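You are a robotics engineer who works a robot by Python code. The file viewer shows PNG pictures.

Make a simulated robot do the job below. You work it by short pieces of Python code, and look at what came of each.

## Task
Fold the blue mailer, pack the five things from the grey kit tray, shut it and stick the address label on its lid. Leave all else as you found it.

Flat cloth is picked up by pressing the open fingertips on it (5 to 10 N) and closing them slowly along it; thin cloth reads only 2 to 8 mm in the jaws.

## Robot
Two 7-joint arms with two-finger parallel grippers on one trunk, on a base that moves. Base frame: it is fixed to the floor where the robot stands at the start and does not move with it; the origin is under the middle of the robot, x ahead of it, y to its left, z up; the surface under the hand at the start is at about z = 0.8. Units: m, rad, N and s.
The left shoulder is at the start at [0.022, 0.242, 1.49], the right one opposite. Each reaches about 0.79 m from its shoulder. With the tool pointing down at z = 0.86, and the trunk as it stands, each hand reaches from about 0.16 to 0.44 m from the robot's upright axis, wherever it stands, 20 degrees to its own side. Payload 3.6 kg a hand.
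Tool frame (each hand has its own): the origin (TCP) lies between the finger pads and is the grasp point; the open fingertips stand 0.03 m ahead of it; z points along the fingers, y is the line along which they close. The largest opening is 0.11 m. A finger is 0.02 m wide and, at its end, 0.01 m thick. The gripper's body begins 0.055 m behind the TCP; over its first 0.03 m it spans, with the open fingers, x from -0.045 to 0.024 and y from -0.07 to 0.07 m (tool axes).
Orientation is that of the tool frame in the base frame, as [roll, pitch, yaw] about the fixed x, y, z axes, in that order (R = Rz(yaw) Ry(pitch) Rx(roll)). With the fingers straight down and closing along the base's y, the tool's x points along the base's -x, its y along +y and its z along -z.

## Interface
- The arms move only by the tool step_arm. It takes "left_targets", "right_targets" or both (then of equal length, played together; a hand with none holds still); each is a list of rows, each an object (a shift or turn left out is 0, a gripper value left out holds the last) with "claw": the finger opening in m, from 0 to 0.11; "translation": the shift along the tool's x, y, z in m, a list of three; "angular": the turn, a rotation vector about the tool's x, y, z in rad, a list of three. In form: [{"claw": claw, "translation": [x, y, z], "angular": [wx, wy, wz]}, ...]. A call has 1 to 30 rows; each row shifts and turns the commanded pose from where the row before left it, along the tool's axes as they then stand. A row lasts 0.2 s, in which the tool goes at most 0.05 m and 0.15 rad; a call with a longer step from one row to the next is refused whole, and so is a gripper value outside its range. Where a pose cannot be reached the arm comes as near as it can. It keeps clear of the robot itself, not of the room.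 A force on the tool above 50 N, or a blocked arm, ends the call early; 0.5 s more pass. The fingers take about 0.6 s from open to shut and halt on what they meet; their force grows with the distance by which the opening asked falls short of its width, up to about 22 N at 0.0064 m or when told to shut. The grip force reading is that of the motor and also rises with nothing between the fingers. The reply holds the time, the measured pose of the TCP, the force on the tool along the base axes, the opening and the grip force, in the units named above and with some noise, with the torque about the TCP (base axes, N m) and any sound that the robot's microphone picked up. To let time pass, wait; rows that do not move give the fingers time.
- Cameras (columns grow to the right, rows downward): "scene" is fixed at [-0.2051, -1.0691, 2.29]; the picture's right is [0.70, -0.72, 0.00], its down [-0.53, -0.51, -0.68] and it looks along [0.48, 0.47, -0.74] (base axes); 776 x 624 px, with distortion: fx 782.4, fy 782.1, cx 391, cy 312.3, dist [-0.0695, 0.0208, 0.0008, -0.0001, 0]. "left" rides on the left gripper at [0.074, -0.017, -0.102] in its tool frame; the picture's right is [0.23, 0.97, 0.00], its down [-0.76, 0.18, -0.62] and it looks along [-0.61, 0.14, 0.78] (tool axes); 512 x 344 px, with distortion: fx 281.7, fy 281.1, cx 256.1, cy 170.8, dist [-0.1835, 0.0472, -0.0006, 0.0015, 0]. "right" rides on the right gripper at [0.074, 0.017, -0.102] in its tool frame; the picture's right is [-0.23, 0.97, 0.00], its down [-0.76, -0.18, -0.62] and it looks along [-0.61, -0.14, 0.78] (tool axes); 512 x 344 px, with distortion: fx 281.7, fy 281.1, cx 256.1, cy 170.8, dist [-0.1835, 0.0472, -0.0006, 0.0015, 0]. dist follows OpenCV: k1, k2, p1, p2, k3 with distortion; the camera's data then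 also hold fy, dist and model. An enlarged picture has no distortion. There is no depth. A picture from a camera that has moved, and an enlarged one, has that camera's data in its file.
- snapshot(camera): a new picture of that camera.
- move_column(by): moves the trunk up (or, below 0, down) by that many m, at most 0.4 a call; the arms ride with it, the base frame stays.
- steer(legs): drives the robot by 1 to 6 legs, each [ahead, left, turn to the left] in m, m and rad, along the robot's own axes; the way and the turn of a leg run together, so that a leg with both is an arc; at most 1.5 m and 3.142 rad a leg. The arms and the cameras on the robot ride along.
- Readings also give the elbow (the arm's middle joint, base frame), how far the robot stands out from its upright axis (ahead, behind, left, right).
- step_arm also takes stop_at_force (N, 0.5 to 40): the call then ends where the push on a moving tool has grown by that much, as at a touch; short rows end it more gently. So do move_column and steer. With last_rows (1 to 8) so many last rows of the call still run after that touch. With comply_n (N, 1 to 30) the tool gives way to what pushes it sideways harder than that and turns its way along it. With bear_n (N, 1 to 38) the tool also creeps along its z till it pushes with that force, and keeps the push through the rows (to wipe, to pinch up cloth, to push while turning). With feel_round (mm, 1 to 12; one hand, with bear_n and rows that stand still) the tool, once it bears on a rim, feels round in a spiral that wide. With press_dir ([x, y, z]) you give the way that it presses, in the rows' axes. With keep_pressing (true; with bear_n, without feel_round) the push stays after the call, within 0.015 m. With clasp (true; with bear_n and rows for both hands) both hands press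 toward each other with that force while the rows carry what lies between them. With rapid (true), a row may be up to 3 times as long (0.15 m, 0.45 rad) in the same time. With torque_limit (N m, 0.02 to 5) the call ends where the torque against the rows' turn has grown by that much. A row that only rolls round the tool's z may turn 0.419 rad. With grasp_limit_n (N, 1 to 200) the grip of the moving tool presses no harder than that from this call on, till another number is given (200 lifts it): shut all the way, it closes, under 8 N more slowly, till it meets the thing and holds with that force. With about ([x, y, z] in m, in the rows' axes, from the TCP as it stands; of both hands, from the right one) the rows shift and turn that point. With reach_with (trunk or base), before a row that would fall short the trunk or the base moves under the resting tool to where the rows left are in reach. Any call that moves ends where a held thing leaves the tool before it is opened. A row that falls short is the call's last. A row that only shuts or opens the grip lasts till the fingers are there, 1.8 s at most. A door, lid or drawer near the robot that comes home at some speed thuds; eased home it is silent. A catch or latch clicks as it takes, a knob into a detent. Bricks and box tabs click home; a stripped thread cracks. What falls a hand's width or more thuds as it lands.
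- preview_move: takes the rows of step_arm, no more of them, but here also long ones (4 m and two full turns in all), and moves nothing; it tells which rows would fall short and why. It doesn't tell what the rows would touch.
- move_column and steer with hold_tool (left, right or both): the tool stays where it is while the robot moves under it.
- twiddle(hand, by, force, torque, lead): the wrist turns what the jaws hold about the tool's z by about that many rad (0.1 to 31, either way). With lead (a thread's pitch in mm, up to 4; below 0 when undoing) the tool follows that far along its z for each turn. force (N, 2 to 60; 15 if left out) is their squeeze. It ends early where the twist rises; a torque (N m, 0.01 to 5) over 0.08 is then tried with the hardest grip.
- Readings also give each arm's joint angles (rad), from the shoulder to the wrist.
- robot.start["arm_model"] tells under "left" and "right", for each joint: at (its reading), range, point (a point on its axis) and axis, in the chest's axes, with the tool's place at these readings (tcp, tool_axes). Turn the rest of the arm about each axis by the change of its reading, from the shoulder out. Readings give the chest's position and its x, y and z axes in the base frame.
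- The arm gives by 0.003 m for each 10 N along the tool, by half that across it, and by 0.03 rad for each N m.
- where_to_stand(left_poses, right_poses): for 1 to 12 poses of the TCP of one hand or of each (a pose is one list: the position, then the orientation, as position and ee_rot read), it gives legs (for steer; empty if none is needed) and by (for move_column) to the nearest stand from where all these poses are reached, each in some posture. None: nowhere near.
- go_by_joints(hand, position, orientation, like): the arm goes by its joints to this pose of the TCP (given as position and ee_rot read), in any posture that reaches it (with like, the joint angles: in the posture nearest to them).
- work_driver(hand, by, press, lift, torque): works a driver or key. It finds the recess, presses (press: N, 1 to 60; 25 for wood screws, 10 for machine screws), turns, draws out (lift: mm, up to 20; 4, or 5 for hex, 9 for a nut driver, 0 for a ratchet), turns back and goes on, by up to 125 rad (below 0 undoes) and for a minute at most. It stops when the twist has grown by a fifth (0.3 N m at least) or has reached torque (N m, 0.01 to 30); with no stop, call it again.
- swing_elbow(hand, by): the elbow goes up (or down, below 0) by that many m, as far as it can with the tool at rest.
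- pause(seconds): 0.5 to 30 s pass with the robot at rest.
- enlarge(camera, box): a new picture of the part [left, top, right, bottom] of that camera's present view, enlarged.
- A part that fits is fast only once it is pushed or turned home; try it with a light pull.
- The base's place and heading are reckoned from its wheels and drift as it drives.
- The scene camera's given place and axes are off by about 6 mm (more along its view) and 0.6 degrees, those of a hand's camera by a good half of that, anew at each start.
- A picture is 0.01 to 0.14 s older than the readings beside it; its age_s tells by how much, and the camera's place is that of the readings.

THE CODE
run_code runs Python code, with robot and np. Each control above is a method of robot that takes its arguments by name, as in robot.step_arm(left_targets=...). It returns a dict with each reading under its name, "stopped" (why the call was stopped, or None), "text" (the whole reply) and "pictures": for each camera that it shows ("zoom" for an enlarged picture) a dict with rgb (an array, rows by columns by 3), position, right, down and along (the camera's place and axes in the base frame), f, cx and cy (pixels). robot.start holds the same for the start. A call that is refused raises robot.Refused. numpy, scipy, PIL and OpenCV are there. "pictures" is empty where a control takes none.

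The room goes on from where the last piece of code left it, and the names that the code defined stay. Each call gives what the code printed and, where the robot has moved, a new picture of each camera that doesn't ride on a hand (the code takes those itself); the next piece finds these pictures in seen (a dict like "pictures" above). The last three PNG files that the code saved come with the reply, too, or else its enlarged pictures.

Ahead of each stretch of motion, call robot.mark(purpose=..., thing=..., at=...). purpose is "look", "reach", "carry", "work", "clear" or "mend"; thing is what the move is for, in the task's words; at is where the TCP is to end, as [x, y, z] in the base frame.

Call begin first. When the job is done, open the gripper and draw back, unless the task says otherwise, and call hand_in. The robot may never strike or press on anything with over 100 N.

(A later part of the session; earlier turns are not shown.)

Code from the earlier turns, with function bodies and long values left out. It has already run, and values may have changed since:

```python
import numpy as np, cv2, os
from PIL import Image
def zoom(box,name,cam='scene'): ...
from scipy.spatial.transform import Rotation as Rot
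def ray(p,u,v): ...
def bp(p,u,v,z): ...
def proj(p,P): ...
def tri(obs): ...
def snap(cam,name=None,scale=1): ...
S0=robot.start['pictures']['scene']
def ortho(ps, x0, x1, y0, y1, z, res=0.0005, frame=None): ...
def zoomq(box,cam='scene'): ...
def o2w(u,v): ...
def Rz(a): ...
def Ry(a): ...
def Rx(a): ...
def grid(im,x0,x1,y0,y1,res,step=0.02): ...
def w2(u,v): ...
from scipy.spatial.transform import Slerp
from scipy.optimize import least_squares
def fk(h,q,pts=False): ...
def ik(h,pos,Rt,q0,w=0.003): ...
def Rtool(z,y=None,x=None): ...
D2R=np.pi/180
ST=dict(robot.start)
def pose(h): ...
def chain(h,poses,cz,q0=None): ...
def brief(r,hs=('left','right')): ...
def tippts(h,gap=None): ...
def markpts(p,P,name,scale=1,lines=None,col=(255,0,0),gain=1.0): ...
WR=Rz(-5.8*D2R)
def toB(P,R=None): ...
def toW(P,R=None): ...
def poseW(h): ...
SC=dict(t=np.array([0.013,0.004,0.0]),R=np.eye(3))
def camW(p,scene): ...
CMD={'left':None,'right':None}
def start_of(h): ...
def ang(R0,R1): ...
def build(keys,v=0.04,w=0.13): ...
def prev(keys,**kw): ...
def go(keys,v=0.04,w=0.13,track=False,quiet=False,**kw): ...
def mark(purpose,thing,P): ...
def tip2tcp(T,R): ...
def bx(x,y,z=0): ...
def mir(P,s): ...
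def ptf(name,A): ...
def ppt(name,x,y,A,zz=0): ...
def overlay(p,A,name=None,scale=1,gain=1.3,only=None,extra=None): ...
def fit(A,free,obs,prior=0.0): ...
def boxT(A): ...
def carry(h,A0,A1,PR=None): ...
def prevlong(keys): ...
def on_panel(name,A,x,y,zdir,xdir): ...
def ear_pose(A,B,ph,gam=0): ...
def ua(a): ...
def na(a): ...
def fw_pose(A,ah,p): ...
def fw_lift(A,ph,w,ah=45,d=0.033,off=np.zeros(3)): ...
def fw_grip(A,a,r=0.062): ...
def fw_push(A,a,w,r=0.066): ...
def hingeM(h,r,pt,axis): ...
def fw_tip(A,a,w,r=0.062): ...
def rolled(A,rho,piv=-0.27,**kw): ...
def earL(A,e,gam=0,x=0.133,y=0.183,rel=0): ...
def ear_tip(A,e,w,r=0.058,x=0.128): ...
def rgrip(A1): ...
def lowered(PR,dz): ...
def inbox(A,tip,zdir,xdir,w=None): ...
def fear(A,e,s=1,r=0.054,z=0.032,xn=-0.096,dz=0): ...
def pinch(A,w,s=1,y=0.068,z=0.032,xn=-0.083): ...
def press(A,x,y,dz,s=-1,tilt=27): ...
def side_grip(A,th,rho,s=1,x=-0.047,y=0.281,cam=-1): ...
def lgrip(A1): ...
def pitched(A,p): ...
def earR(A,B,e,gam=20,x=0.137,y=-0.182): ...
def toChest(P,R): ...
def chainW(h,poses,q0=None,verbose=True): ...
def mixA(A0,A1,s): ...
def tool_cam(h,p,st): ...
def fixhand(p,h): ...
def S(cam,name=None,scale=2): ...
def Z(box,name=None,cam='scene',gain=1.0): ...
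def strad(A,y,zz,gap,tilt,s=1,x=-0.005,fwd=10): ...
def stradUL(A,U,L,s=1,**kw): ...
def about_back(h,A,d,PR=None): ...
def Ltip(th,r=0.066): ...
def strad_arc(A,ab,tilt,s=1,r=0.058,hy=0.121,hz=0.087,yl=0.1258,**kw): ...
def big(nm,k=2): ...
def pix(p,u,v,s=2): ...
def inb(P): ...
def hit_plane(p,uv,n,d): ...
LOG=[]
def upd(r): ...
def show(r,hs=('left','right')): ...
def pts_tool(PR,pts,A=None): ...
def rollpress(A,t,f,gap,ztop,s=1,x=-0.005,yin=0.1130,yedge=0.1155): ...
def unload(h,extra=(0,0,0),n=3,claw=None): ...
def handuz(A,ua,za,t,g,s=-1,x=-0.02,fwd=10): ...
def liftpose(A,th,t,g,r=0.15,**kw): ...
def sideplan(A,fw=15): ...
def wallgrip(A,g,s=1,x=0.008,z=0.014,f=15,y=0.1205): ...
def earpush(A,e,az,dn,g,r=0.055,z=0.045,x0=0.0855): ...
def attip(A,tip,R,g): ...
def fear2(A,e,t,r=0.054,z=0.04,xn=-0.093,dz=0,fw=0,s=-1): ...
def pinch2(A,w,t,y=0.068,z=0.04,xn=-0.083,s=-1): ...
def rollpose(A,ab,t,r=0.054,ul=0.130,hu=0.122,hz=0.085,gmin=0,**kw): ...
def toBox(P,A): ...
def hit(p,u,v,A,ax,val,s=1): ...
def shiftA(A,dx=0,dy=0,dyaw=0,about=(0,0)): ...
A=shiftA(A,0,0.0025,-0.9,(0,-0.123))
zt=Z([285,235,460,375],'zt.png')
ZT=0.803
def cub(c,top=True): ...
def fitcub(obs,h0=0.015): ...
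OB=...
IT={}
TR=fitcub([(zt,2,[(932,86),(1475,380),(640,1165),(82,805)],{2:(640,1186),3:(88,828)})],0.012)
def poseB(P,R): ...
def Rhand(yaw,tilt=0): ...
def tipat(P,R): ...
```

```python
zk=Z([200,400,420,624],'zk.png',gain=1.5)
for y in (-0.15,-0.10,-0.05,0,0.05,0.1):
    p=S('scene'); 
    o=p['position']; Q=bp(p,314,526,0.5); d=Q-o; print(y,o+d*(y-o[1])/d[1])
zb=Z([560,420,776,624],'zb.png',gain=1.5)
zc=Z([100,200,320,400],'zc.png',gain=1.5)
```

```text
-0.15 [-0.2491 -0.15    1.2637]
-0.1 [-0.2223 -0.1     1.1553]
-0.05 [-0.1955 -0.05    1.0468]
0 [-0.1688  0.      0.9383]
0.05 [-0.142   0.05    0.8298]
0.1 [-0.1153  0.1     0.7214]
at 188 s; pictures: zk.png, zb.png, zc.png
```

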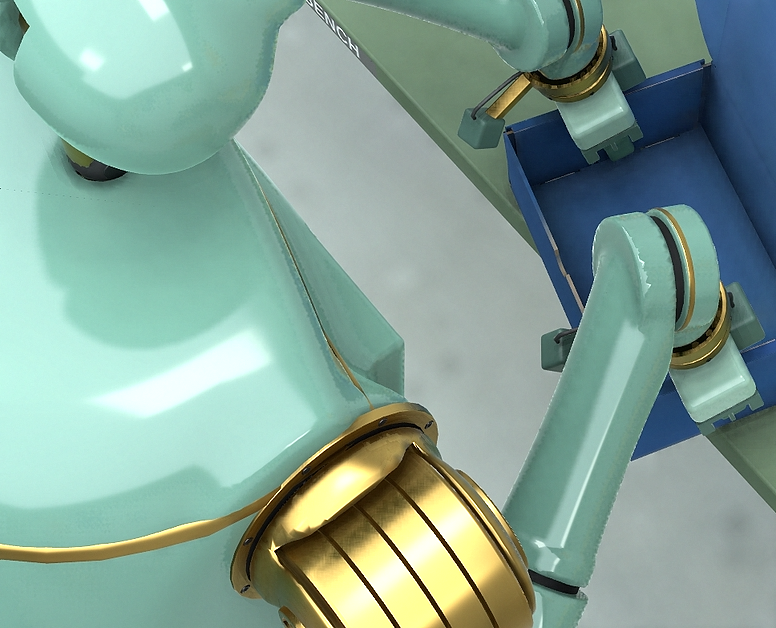

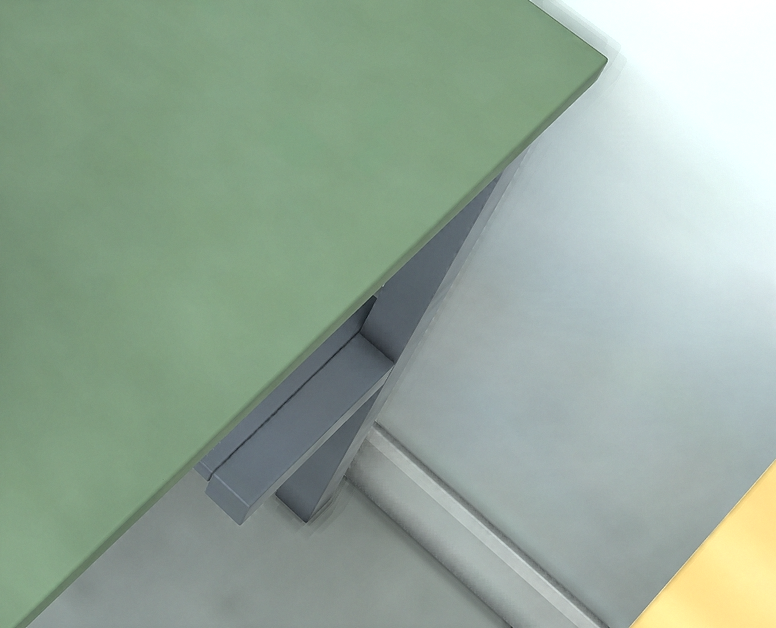

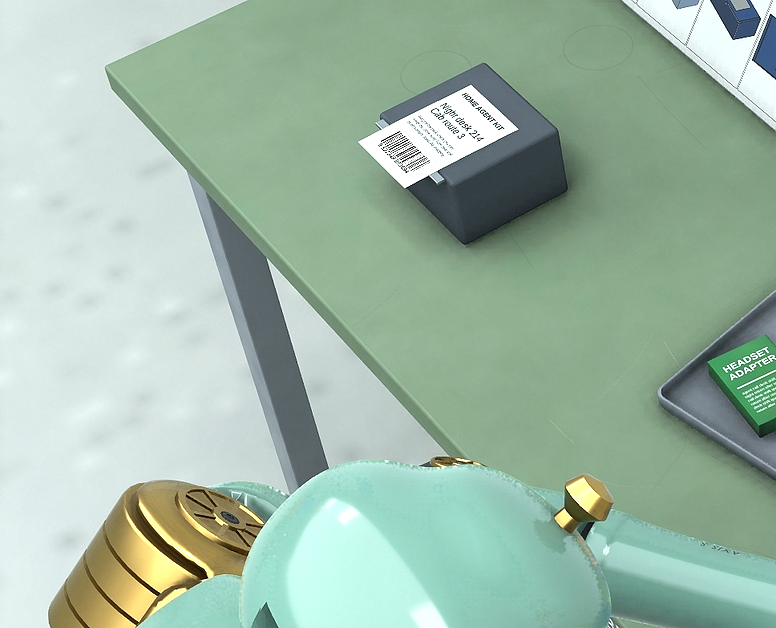

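```python
print(robot.start['pictures'].keys())
im=robot.start['pictures']['scene']['rgb']
Image.fromarray(np.clip(im[180:624,0:420]*1.4,0,255).astype(np.uint8)).resize((1260,1332),Image.LANCZOS).save('st.png')
pics=[k for k,v in globals().items() if isinstance(v,dict) and 'rgb' in v]
for k in pics:
    v=globals()[k]; print(k,v['rgb'].shape,np.round(v['position'],2),np.round(v['along'],2),round(v['f']))
```

```text
dict_keys(['scene', 'right', 'left'])
za (628, 776, 3) [-0.21 -1.07  2.29] [ 0.48  0.47 -0.74] 6049
zb (628, 776, 3) [-0.5  -0.62  2.29] [ 0.43  0.52 -0.74] 2326
zc (628, 776, 3) [-0.5  -0.62  2.29] [ 0.43  0.52 -0.74] 2431
L0 (344, 512, 3) [0.27 0.05 1.11] [ 0.61  0.14 -0.78] 282
R0 (344, 512, 3) [ 0.3  -0.22  1.09] [ 0.61 -0.14 -0.78] 282
zB (628, 776, 3) [-0.21 -1.07  2.29] [ 0.48  0.47 -0.74] 1938
S0 (624, 776, 3) [-0.21 -1.07  2.29] [ 0.48  0.47 -0.74] 782
p1 (346, 512, 3) [ 0.3  -0.22  1.09] [ 0.61 -0.14 -0.78] 1016
p2 (346, 512, 3) [ 0.3  -0.22  1.09] [ 0.61 -0.14 -0.78] 714
p (624, 776, 3) [-0.5  -0.62  2.29] [ 0.43  0.52 -0.74] 782
L1 (344, 512, 3) [ 0.27 -0.44  1.04] [ 0.62  0.08 -0.78] 282
z (628, 776, 3) [-0.5  -0.62  2.29] [ 0.43  0.52 -0.74] 5040
z2 (346, 512, 3) [-0.08 -0.09  0.94] [ 0.73 -0.29 -0.61] 1381
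L2 (344, 512, 3) [0.08 0.01 0.96] [ 0.85  0.34 -0.41] 282
L3 (344, 512, 3) [0.02 0.1  0.97] [ 0.72 -0.2  -0.67] 282
R4 (344, 512, 3) [ 0.12 -0.11  0.96] [-0.09  0.62 -0.78] 282
zz (628, 776, 3) [-0.5  -0.62  2.29] [ 0.43  0.52 -0.74] 1770
zs (628, 776, 3) [-0.5  -0.62  2.29] [ 0.43  0.52 -0.74] 2772
L4 (344, 512, 3) [-0.08 -0.04  1.05] [ 0.51  0.48 -0.71] 282
c (344, 512, 3) [ 0.07  0.02 -0.1 ] [-0.61 -0.14  0.78] 282
tr (344, 512, 3) [ 0.07  0.02 -0.1 ] [-0.61 -0.14  0.78] 282
z1 (346, 512, 3) [-0.   -0.22  0.97] [ 0.33  0.29 -0.9 ] 698
zr (346, 512, 3) [-0.01 -0.22  0.97] [ 0.33  0.28 -0.9 ] 1238
zr2 (346, 512, 3) [-0.01 -0.22  0.97] [ 0.33  0.28 -0.9 ] 1196
q (344, 512, 3) [-0.01 -0.22  0.97] [ 0.33  0.28 -0.9 ] 282
z3 (628, 776, 3) [-0.5  -0.62  2.29] [ 0.43  0.52 -0.74] 10038
pl (344, 512, 3) [-0.01  0.1   0.92] [ 0.81 -0.11 -0.58] 282
pr (344, 512, 3) [-0.08 -0.09  0.94] [ 0.7  -0.39 -0.6 ] 282
z4 (346, 512, 3) [-0.08 -0.09  0.94] [ 0.7  -0.39 -0.6 ] 946
z5 (346, 512, 3) [-0.1  -0.14  0.95] [ 0.85  0.06 -0.53] 937
zt (628, 776, 3) [-0.5  -0.62  2.29] [ 0.43  0.52 -0.74] 3464
zd (628, 776, 3) [-0.5  -0.62  2.29] [ 0.43  0.52 -0.74] 6100
zk (628, 776, 3) [-0.5  -0.62  2.29] [ 0.43  0.52 -0.74] 2154
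at 188 s; pictures: st.png
```

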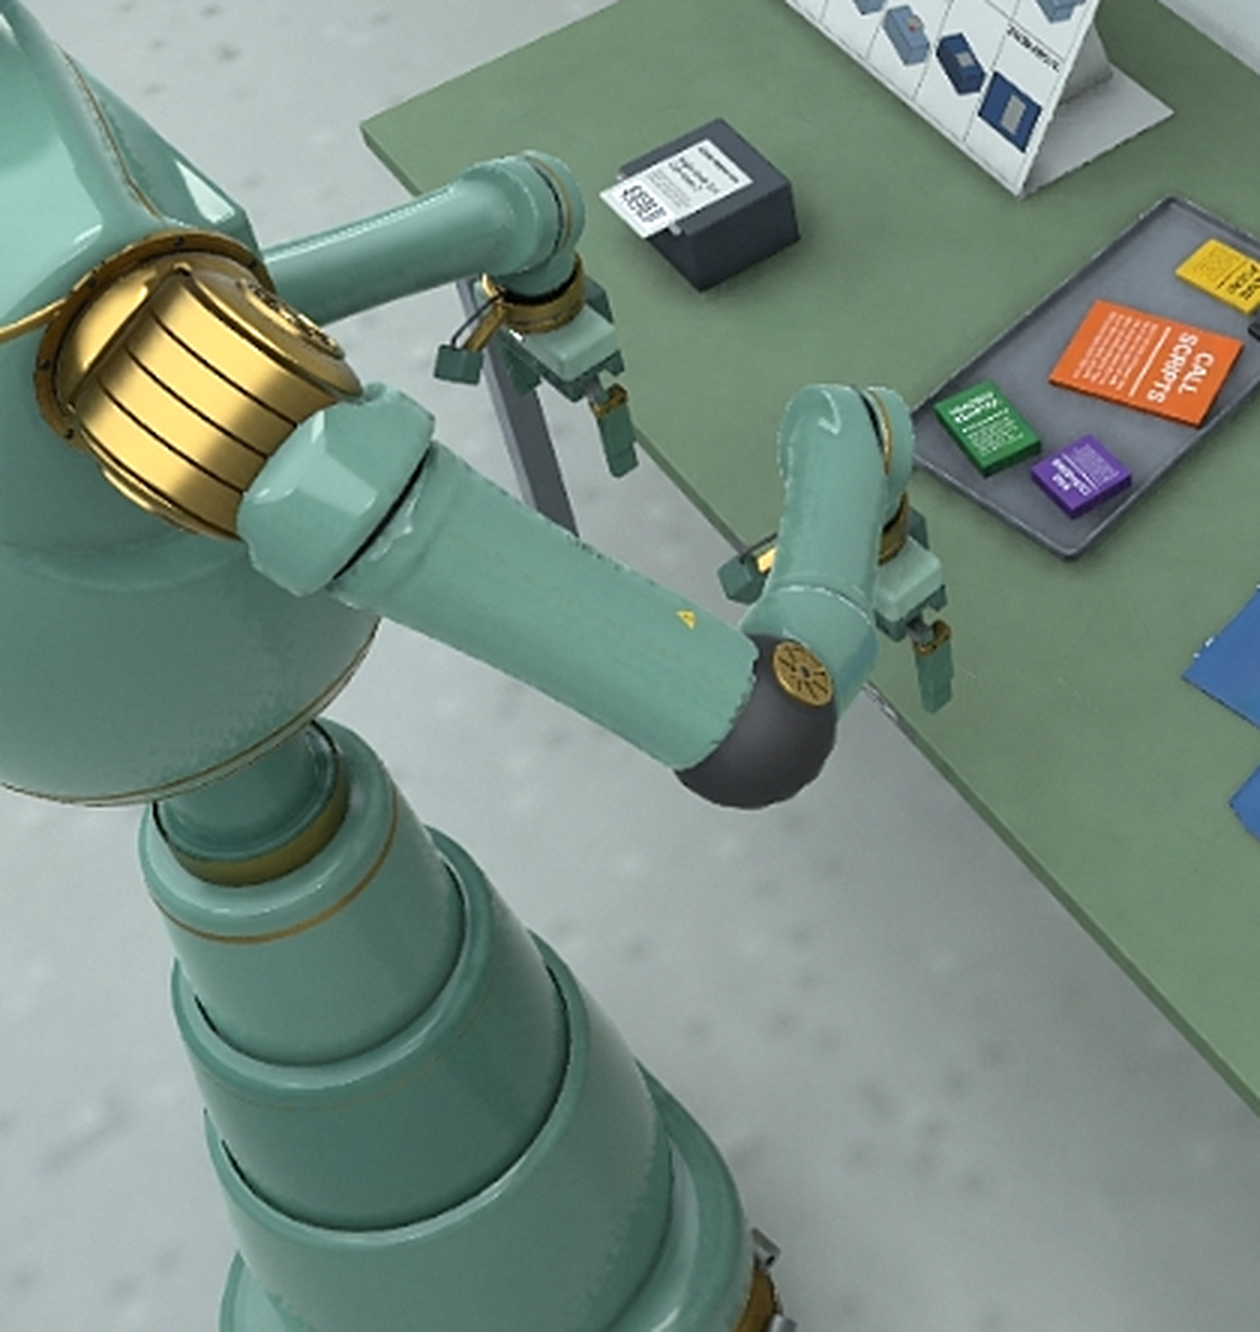

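```python
p0=dict(S0); p0['position']=np.array(S0['position'])+SC['t']
def ring(pts):
    uv=[((u+.5)/3-.5,(v+.5)/3-.5+180) for u,v in pts]
    def f(a): return [np.hypot(*bp(p0,u,v,a[0])[:2])-a[1] for u,v in uv]
    s=least_squares(f,[0.8,0.15]); return np.round(s.x,3),np.round(s.fun,3)
print('belly',ring([(0,785),(100,803),(250,755),(340,685),(378,630)]))
print('tube1',ring([(143,880),(230,941),(330,918),(395,820)]))
print('rim2',ring([(196,1003),(290,1065),(400,1040),(465,920)]))
print('rim3',ring([(222,1142),(350,1230),(480,1190),(568,1040)]))
print('rim4',ring([(560,1330),(650,1240),(672,1130)]))
print('waist',ring([(160,830),(230,882),(310,860),(345,790)]))
for y in (-0.12,-0.1,-0.08):
    o=p0['position']; Q=bp(p0,245/3,215/3+180,0.5); d=Q-o; print(y,o+d*(y-o[1])/d[1])
```

```text
belly (array([0.705, 0.275]), array([ 0.073, -0.013, -0.065, -0.024,  0.029]))
tube1 (array([0.884, 0.093]), array([ 0.003,  0.003,  0.003, -0.009]))
rim2 (array([0.723, 0.105]), array([ 0.004,  0.002,  0.003, -0.009]))
rim3 (array([0.535, 0.146]), array([ 0.003,  0.005,  0.001, -0.009]))
rim4 (array([0.322, 0.189]), array([-0.002,  0.003, -0.001]))
waist (array([0.919, 0.068]), array([ 0.003,  0.003,  0.003, -0.01 ]))
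-0.12 [ 0.1009 -0.12    1.4752]
-0.1 [ 0.1071 -0.1     1.458 ]
-0.08 [ 0.1133 -0.08    1.4408]
at 188 s; pictures: none, as the robot has not moved
```

```python
uv=[((u+.5)/3-.5,(v+.5)/3-.5+180) for u,v in [(0,785),(50,799),(100,803),(180,788),(250,755),(300,722),(340,685),(378,630)]]
for z in (1.0,1.05,1.1,1.15,1.2):
    Q=np.array([bp(p0,u,v,z)[:2] for u,v in uv]); print(z,np.round(Q,3).tolist())
```

```text
1.0 [[-0.132, 0.067], [-0.113, 0.033], [-0.091, 0.006], [-0.048, -0.021], [-0.001, -0.031], [0.037, -0.032], [0.072, -0.025], [0.116, -0.004]]
1.05 [[-0.134, 0.023], [-0.117, -0.01], [-0.095, -0.035], [-0.054, -0.062], [-0.009, -0.072], [0.028, -0.072], [0.062, -0.066], [0.104, -0.046]]
1.1 [[-0.137, -0.021], [-0.12, -0.052], [-0.099, -0.077], [-0.059, -0.102], [-0.016, -0.112], [0.019, -0.113], [0.052, -0.106], [0.092, -0.087]]
1.15 [[-0.139, -0.065], [-0.123, -0.095], [-0.103, -0.119], [-0.065, -0.143], [-0.024, -0.152], [0.01, -0.153], [0.041, -0.147], [0.08, -0.128]]
1.2 [[-0.141, -0.109], [-0.126, -0.138], [-0.107, -0.16], [-0.07, -0.183], [-0.031, -0.192], [0.001, -0.193], [0.031, -0.187], [0.068, -0.169]]
at 188 s; pictures: none, as the robot has not moved
```

```python
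def robW():
    x,y,h=ST['robot x, y, heading']; p=toW([x,y,0]); return p[0],p[1],np.degrees(h)+5.8
print(robW())
rx,ry,rh=robW()
A0=dict(A); A0.update(oR=90,sR=75,iR=105)
A1=dict(A0,x=rx+0.52*np.cos(rh*D2R),y=ry+0.52*np.sin(rh*D2R),yaw=rh,z=0.827)
PL=poseW('left'); PRr=poseW('right')
def mixp(A0,A1,s,dz):
    B=dict(A0)
    for k in ('x','y','yaw'): B[k]=A0[k]+(A1[k]-A0[k])*s
    B['z']=A0['z']+dz; return B
seq=[mixp(A0,A1,s,dz) for s,dz in [(0.02,0.010),(0.12,0.02),(0.32,0.025),(0.55,0.025),(0.76,0.025),(0.92,0.025),(1,0.025)]]
ks=[{'left':carry('left',A0,a,PL),'right':carry('right',A0,a,PRr),'n':1} for a in seq]
CMD['left']=None; CMD['right']=None
prev(ks)
mark('carry','blue mailer',ks[-1]['right'][0])
r=go(ks); A=dict(A1)
```

```text
(np.float64(-0.3746811393957328), np.float64(-0.00036576100872286595), np.float64(-0.3306484078998082))
rows 7 | every row is in reach
t 189.9 stopped: None
  left p [0.1428 0.117  0.8712] z [ 0.28  0.   -0.96] F [-1.   0.4 -2. ] T [-0.23  0.09 -0.32] gap 0.0093 g 22.3 q [ 0.88  0.41 -1.09  1.55  1.19 -1.78  1.49]
  right p [ 0.1267 -0.1213  0.8919] z [ 0.26 -0.02 -0.96] F [ 1.1 -1.4  0. ] T [ 0.39 -0.11 -0.03] gap 0.0089 g 22.3 q [ 0.51 -0.   -0.41  1.64  0.84 -2.23  1.2 ]
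at 190 s; pictures: scene
```

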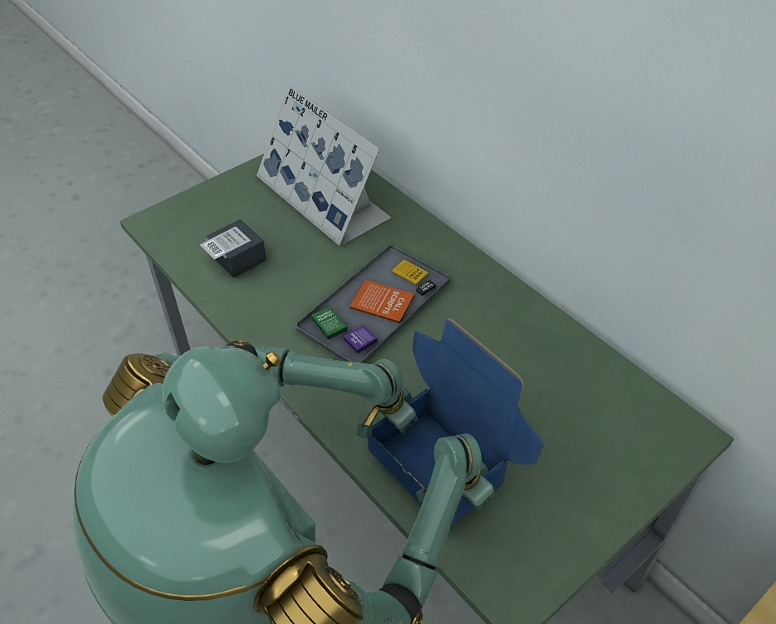

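```python
zz0=Z([350,300,560,540],None); overlay(zz0,A,'o1.png',gain=1.6,scale=1.5)
Apre=dict(A); PLpre=poseW('left'); PRpre=poseW('right')
rx,ry,rh=robW(); th=(-18-rh)*D2R
d=Rz(-(rh*D2R+th/2))[:2,:2]@np.array([-0.18-rx,0.28-ry])/(np.sin(th/2)/(th/2))
print(d,th)
Af=dict(A,x=-0.18+0.52*np.cos(18*D2R),y=0.28-0.52*np.sin(18*D2R),yaw=-18)
mark('carry','blue mailer',carry('right',A,Af)[0])
r=upd(robot.steer(legs=[[float(d[0]),float(d[1]),float(th)]])); show(r); print(robW())
def followbox(A0,PR0,PR1):
    R=PR1[1]@PR0[1].T; t=R@(np.array([A0['x'],A0['y'],A0['z']])-PR0[0])+PR1[0]
    return dict(A0,x=float(t[0]),y=float(t[1]),z=float(t[2]),yaw=A0['yaw']+float(np.degrees(np.arctan2(R[1,0],R[0,0]))))
Al=followbox(Apre,PLpre,poseW('left')); Ar=followbox(Apre,PRpre,poseW('right'))
print([(k,round(Al[k],4),round(Ar[k],4)) for k in('x','y','z','yaw')])
A=dict(Al,**{k:(Al[k]+Ar[k])/2 for k in('x','y','z','yaw')})
zz1=Z([390,240,600,480],None); overlay(zz1,A,'o2.png',gain=1.6,scale=1.5)
```

```text
[0.1482 0.309 ] -0.3083883619746504
t 192.6 stopped: None
  left p [0.3528 0.2355 0.8706] z [ 0.26 -0.08 -0.96] F [-1.2  1.2 -1.6] T [-0.12  0.22 -0.26] gap 0.0093 g 21.8 q [ 0.88  0.4  -1.09  1.55  1.19 -1.78  1.49]
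  right p [0.2661 0.0114 0.8918] z [ 0.24 -0.09 -0.96] F [-0.3 -0.7  0.5] T [ 0.4  -0.3   0.03] gap 0.0089 g 21.4 q [ 0.51 -0.   -0.41  1.64  0.84 -2.22  1.2 ]
(np.float64(-0.17876772553829332), np.float64(0.27363521393611867), np.float64(-17.462086482311424))
[('x', 0.3198, 0.3189), ('y', 0.1197, 0.1184), ('z', 0.8262, 0.8268), ('yaw', np.float64(-17.4305), np.float64(-17.5917))]
at 193 s; pictures: scene, o1.png, o2.png
```

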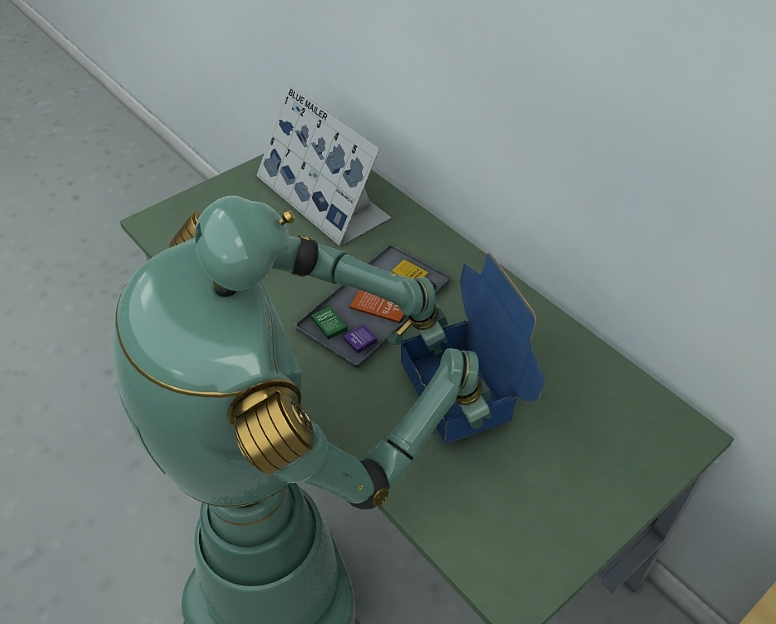

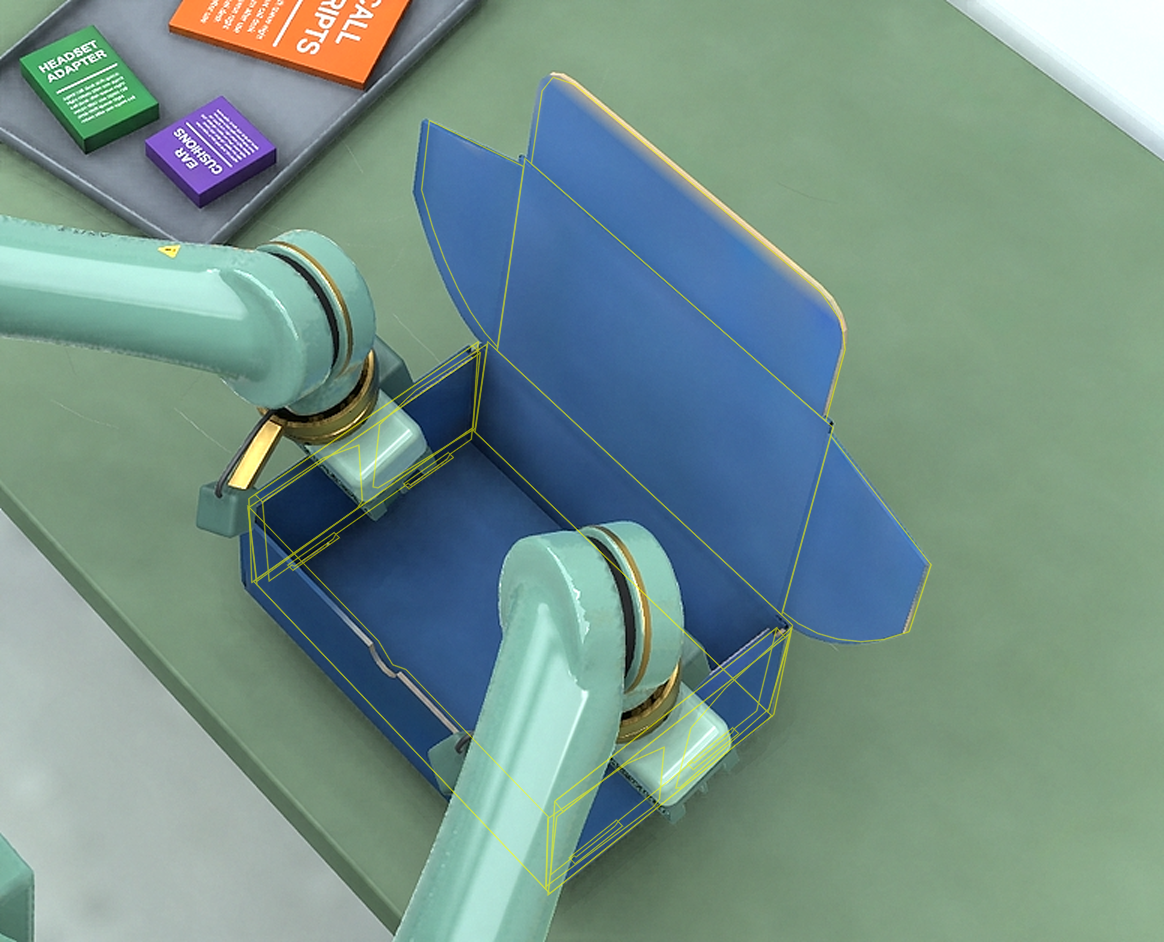

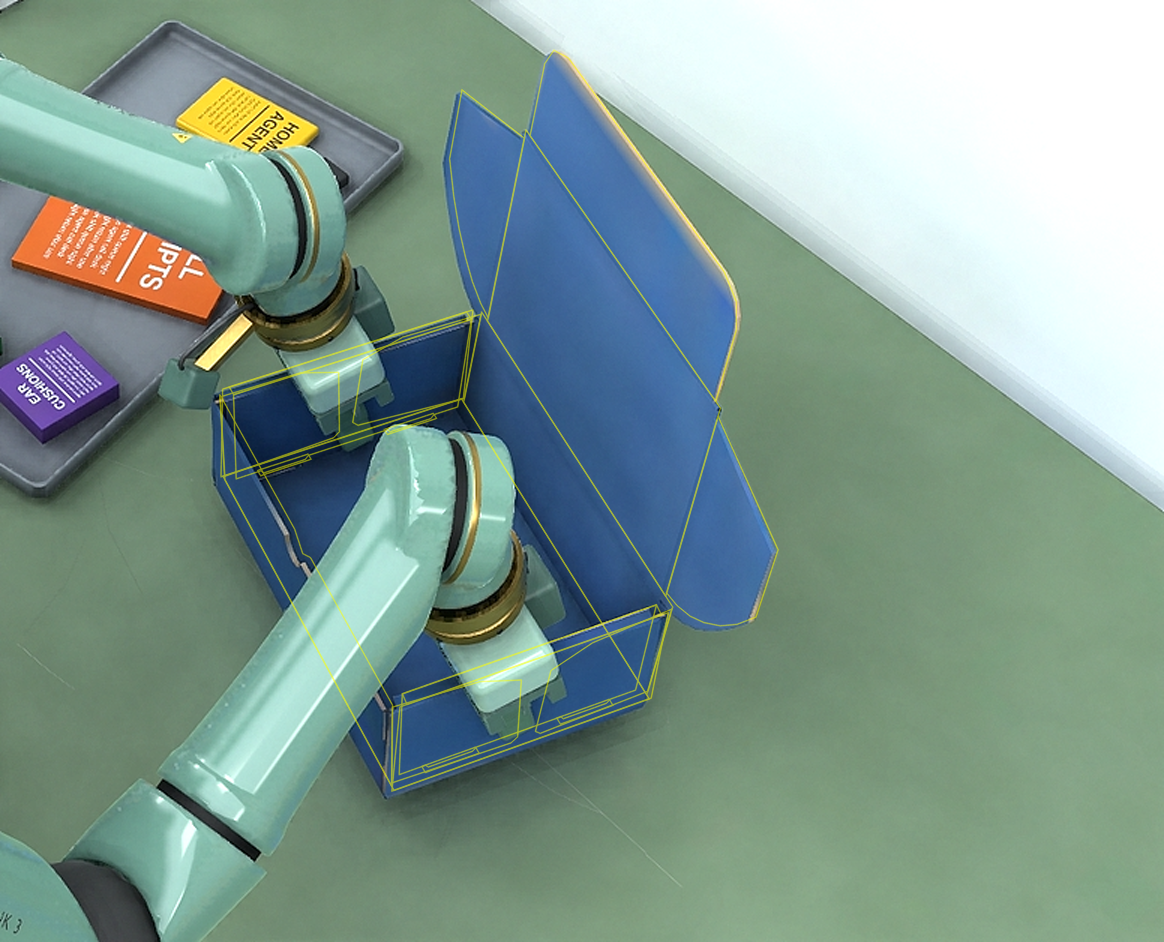

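```python
PL=poseW('left'); PRr=poseW('right')
ks=[{'left':(PL[0]-[0,0,d],PL[1]),'right':(PRr[0]-[0,0,d],PRr[1]),'n':1} for d in (0.012,0.021,0.026)]
ks.append(dict(ks[-1]))
mark('carry','blue mailer',ks[-1]['right'][0])
r=go(ks); A['z']=0.802
P,R=poseW('right'); print(pts_tool((P,R),[[0,0,0.03],[0.024,0,-0.055]],A))
mark('work','right inner wall of the mailer',P-[0,0,0.03])
r=go([{'right':(P,R,0.0),'n':1,'snap':True},{'right':(P-[0,0,0.04],R),'n':8}],grasp_limit_n=5,stop_at_force=28); show(r,['left'])
print(pts_tool(poseW('right'),[[0,0,0.03],[0.024,0,-0.055]],A))
pr=S('right','r.png')
z4=Z([185,0,305,110],'z4.png',cam='right',gain=2.2); big('z4.png')
```

```text
t 193.5 stopped: None
  left p [0.3491 0.2362 0.8462] z [ 0.27 -0.07 -0.96] F [ 0.   2.6 -1.7] T [-0.08  0.14 -0.12] gap 0.0093 g 22.3 q [ 0.85  0.39 -1.1   1.5   1.12 -1.7   1.46]
  right p [0.2661 0.0107 0.866 ] z [ 0.25 -0.09 -0.96] F [-1.8 -1.8  0.5] T [ 0.19 -0.14  0.11] gap 0.0089 g 21.6 q [ 0.49  0.03 -0.45  1.59  0.79 -2.09  1.16]
[[-0.0103 -0.1195  0.0351]
 [-0.0559 -0.1192  0.1107]]
  >> heard: click, click
t 195.6 stopped: None
  right p [0.2661 0.0108 0.8371] z [ 0.24 -0.08 -0.97] F [-4.  -3.8 25.8] T [0.57 0.44 0.14] gap 0.0095 g 5.9 q [ 0.49  0.06 -0.48  1.5   0.75 -1.95  1.1 ]
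t 195.6 stopped: None
  left p [0.3496 0.236  0.8457] z [ 0.27 -0.07 -0.96] F [ 1.5  1.8 -3.3] T [-0.04 -0.06 -0.06] gap 0.0093 g 21.3 q [ 0.85  0.39 -1.11  1.49  1.12 -1.7   1.46]
[[-0.0107 -0.1193  0.0061]
 [-0.0553 -0.1192  0.0823]]
at 196 s; pictures: scene, r.png, z4.png
```

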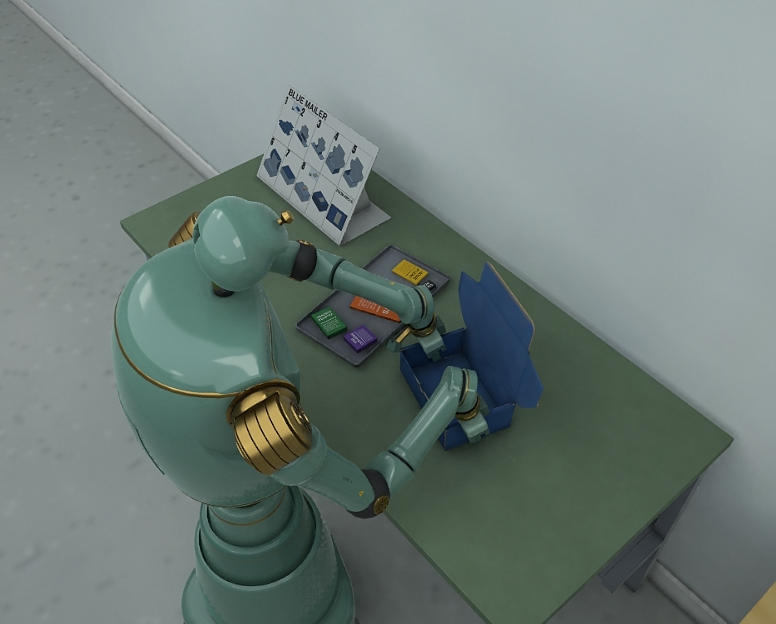

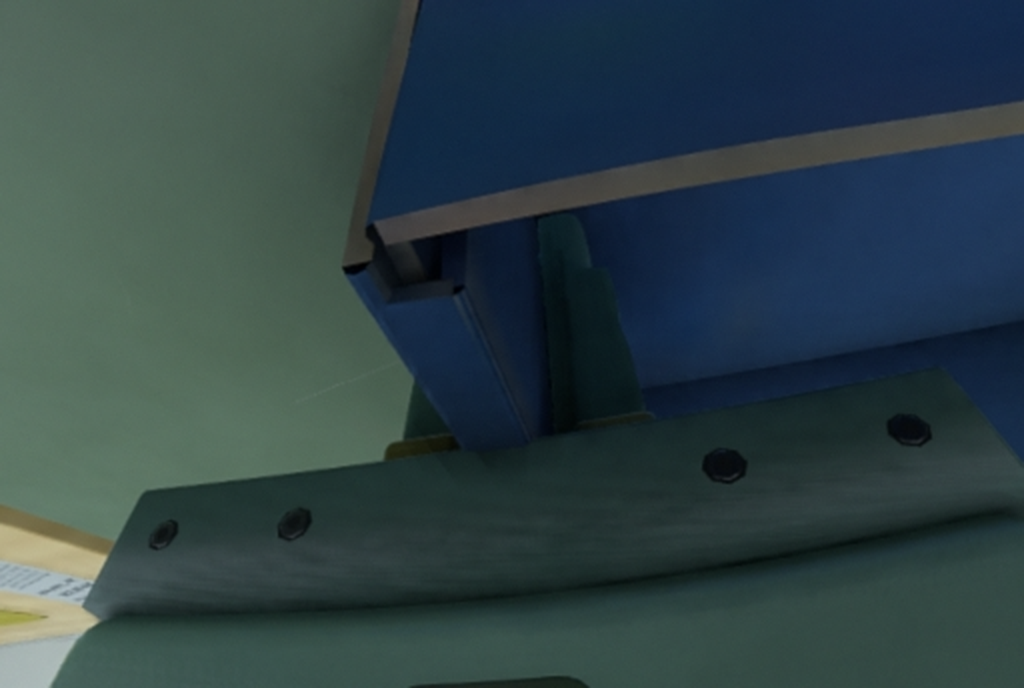

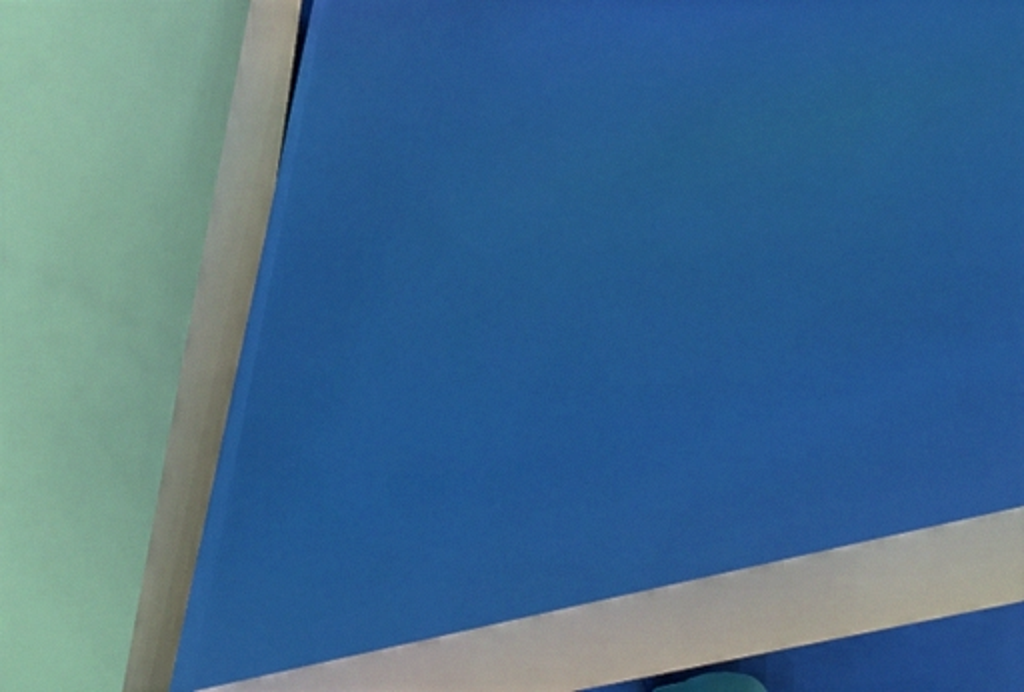

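```python
print('heard' in ST, ST.get('heard'))
print([l for t in LOG for l in t.split('\n') if 'heard' in l])
print(robot.snapshot(camera='left')['text'])
pl=S('left','l.png')
z3=Z([395,320,485,395],'z3.png',gain=1.9)
z4=Z([245,10,325,75],'z4.png',cam='left',gain=2.4)
```

```text
True click, click
['heard: click, click']
taken
at 196 s; pictures: l.png, z3.png, z4.png
```

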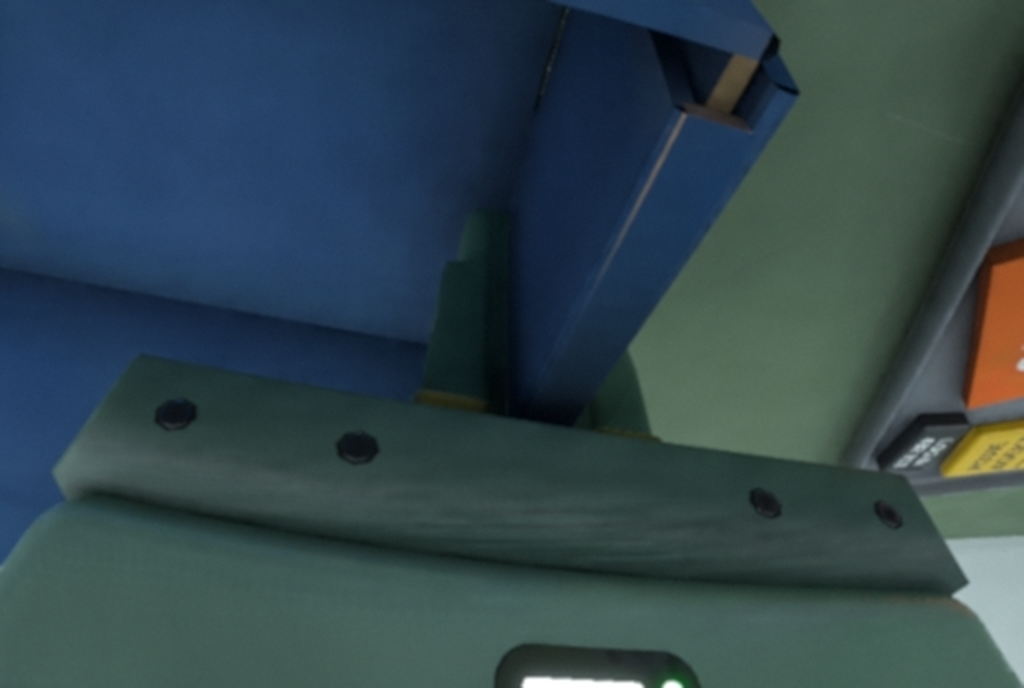

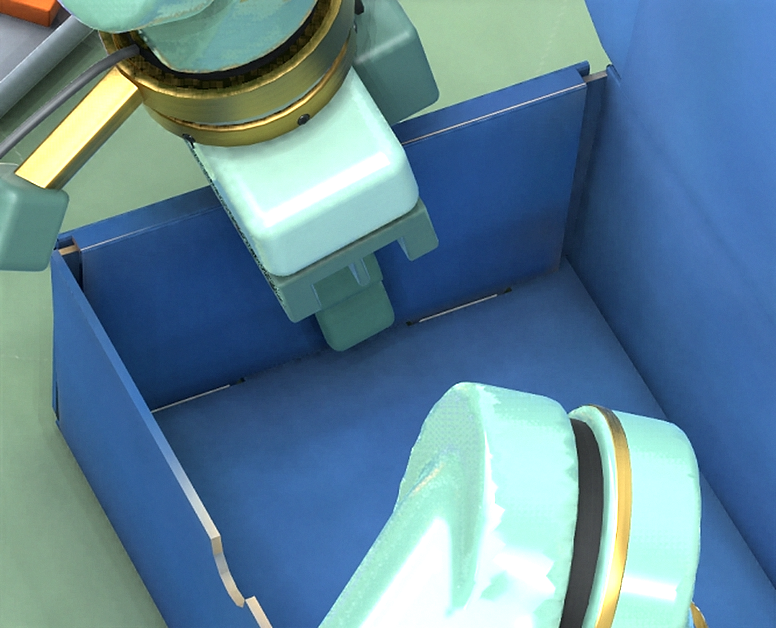

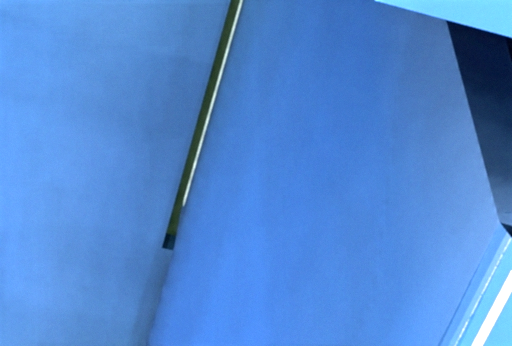

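```python
Rb,tb=boxT(A)
PL=poseW('left'); PRr=poseW('right')
rows=unload('right',n=1)
# commanded pose of the right hand lies about this far under the measured one
cmdR=(PRr[0]-np.array([0,0,0.011]),PRr[1]); CMD['right']=cmdR; CMD['left']=None
up=-PL[1][:,2]; upR=-PRr[1][:,2]
ks=[{'left':(PL[0],PL[1],0.022),'right':(PRr[0]+[0,0,0.002],PRr[1],0.022),'n':2},
    {'left':(PL[0]+[0,0,0.035],PL[1],0.028),'right':(PRr[0]+[0,0,0.045],PRr[1],0.028),'n':2}]
mark('clear','blue mailer',ks[-1]['right'][0])
r=go(ks,grasp_limit_n=200)
pr=S('right','r.png')
z4=Z([185,0,305,110],'z4.png',cam='right',gain=2.2); big('z4.png')
z5=Z([205,0,325,110],'z5.png',cam='left',gain=2.2); big('z5.png')
```

```text
t 196.9 stopped: None
  left p [0.351  0.2363 0.8799] z [ 0.27 -0.08 -0.96] F [ 0.5 -0.3 -0.2] T [0.02 0.01 0.04] gap 0.0281 g 0.1 q [ 0.89  0.41 -1.08  1.58  1.21 -1.82  1.52]
  right p [0.2621 0.0113 0.8812] z [ 0.24 -0.09 -0.97] F [-1.  -0.7 -0.4] T [ 0.02 -0.01  0.  ] gap 0.0286 g 0.0 q [ 0.5   0.01 -0.43  1.63  0.83 -2.18  1.2 ]
at 197 s; pictures: scene, r.png, z4.png, z5.png
```

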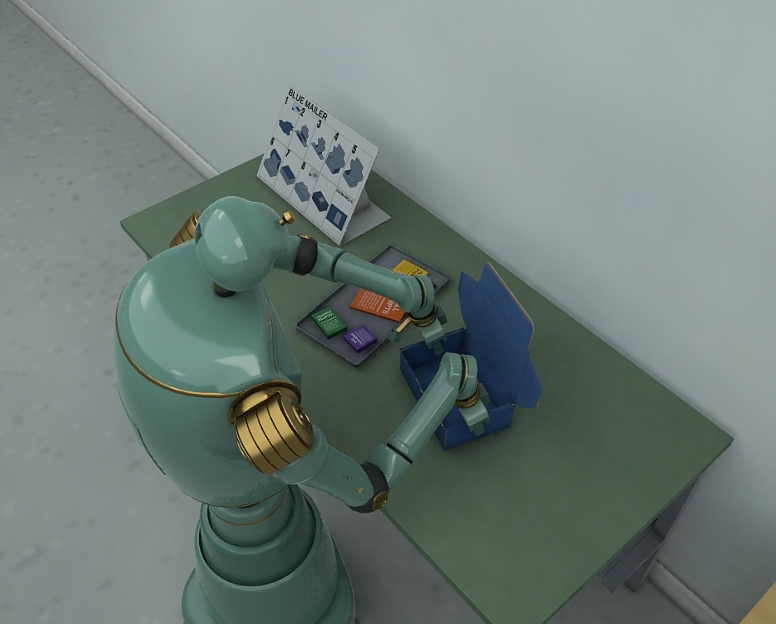

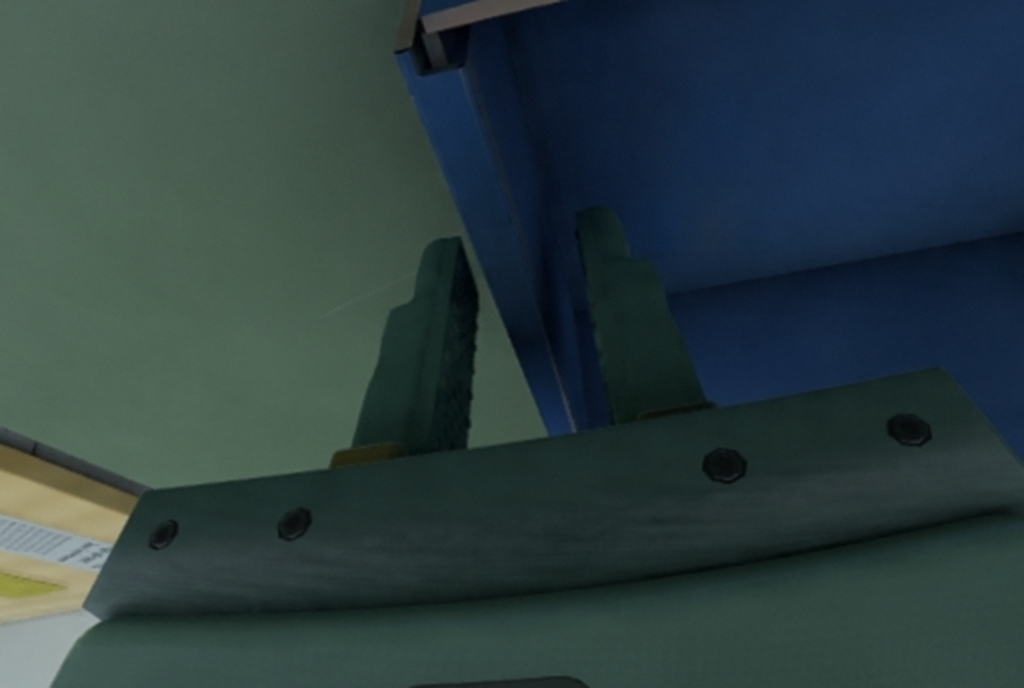

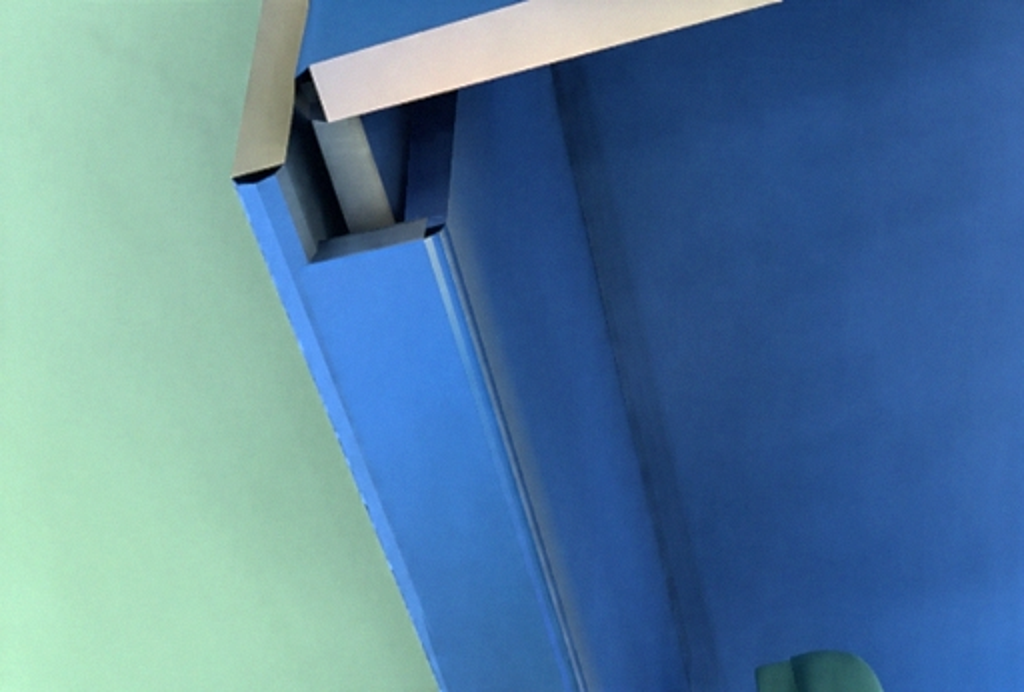

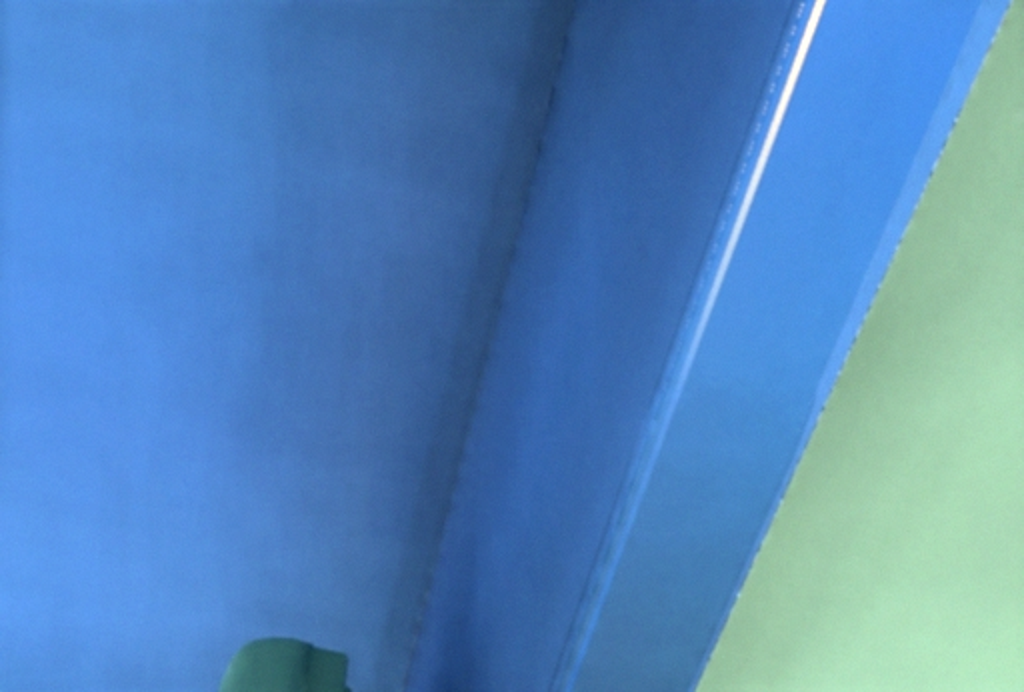

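```python
def Rv(xh,tilt=0):
    """hand down, camera side at heading xh; tilt leans the wrist toward the camera side"""
    t=tilt*D2R; return Rz(xh*D2R)@Rtool([-np.sin(t),0,-np.cos(t)],x=[1,0,0])
def tipK(P,R,g=None): return (np.array(P,float)-0.03*R[:,2],R)+(() if g is None else (g,))
PL=poseW('left'); PRr=poseW('right')
o=IT['orange']; Ro=Rv(o[2]+90)
Kh=tipK([o[0],o[1],ZT+0.055],Ro,0.11)
sl=Slerp([0,1],Rot.from_matrix([PL[1],Ro]))
rest=inbox(A,[-0.03,-0.215,0.15],[0.3,0.35,-0.88],[-1,0,0],0.03)
ks=[{'left':(PL[0]+[0,0,0.052],PL[1],0.03),'right':(PRr[0]+[0,0,0.052],PRr[1],0.03),'n':2},
    {'left':(PL[0]+[0.008,0.09,0.06],sl(0.4).as_matrix(),0.07),'right':rest,'n':3},
    {'left':(Kh[0]+[0,-0.02,0.018],sl(0.92).as_matrix(),0.11),'right':(None,None),'n':3},
    {'left':Kh,'right':(None,None),'n':2}]
prev(ks,v=0.045,w=0.145)
mark('reach','call scripts booklet',Kh[0])
r=go(ks,v=0.045,w=0.145)
def drawcubs(p,name,scale=2,keys=None,extra=None):
    im=np.ascontiguousarray(cv2.resize(np.clip(p['rgb']*1.25,0,255).astype(np.uint8),None,fx=scale,fy=scale,interpolation=cv2.INTER_CUBIC))
    for k,c in list(IT.items())+[('tray',TR)]:
        if keys and k not in keys: continue
        V=cub(c); V=np.concatenate([np.linspace(V[i],V[(i+1)%4],12) for i in range(4)])
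        d=V-p['position']; zz=d@p['along']; ok=(zz>0.02)&(np.linalg.norm(d,axis=1)<zz*1.7); uv=(proj(p,V)+.5)*scale-.5
        for i in range(len(V)-1):
            if ok[i] and ok[i+1]: cv2.line(im,tuple(np.round(uv[i]*16).astype(int).tolist()),tuple(np.round(uv[i+1]*16).astype(int).tolist()),(255,255,255),1,cv2.LINE_AA,4)
    if extra is not None:
        for u,v in (proj(p,extra)+0.5)*scale-0.5: cv2.circle(im,(int(round(u)),int(round(v))),2,(255,0,0),-1)
    Image.fromarray(im).save(name)
pl=S('left'); drawcubs(pl,'l.png',3)
```

```text
rows 10 | every row is in reach
t 199.3 stopped: None
  left p [0.3814 0.4604 0.8882] z [ 0. -0. -1.] F [ 0.  -0.4  0. ] T [ 0.   -0.01 -0.01] gap 0.1099 g 0.0 q [ 0.82  0.87 -0.89  1.57  1.66 -1.87  0.33]
  right p [ 0.2169 -0.083   0.98  ] z [ 0.4   0.24 -0.89] F [ 0.1  0.3 -0.2] T [-0.    0.01  0.  ] gap 0.0306 g 0.1 q [ 0.47  0.07  0.1   1.94  1.55 -2.63  1.29]
at 199 s; pictures: scene, l.png
```

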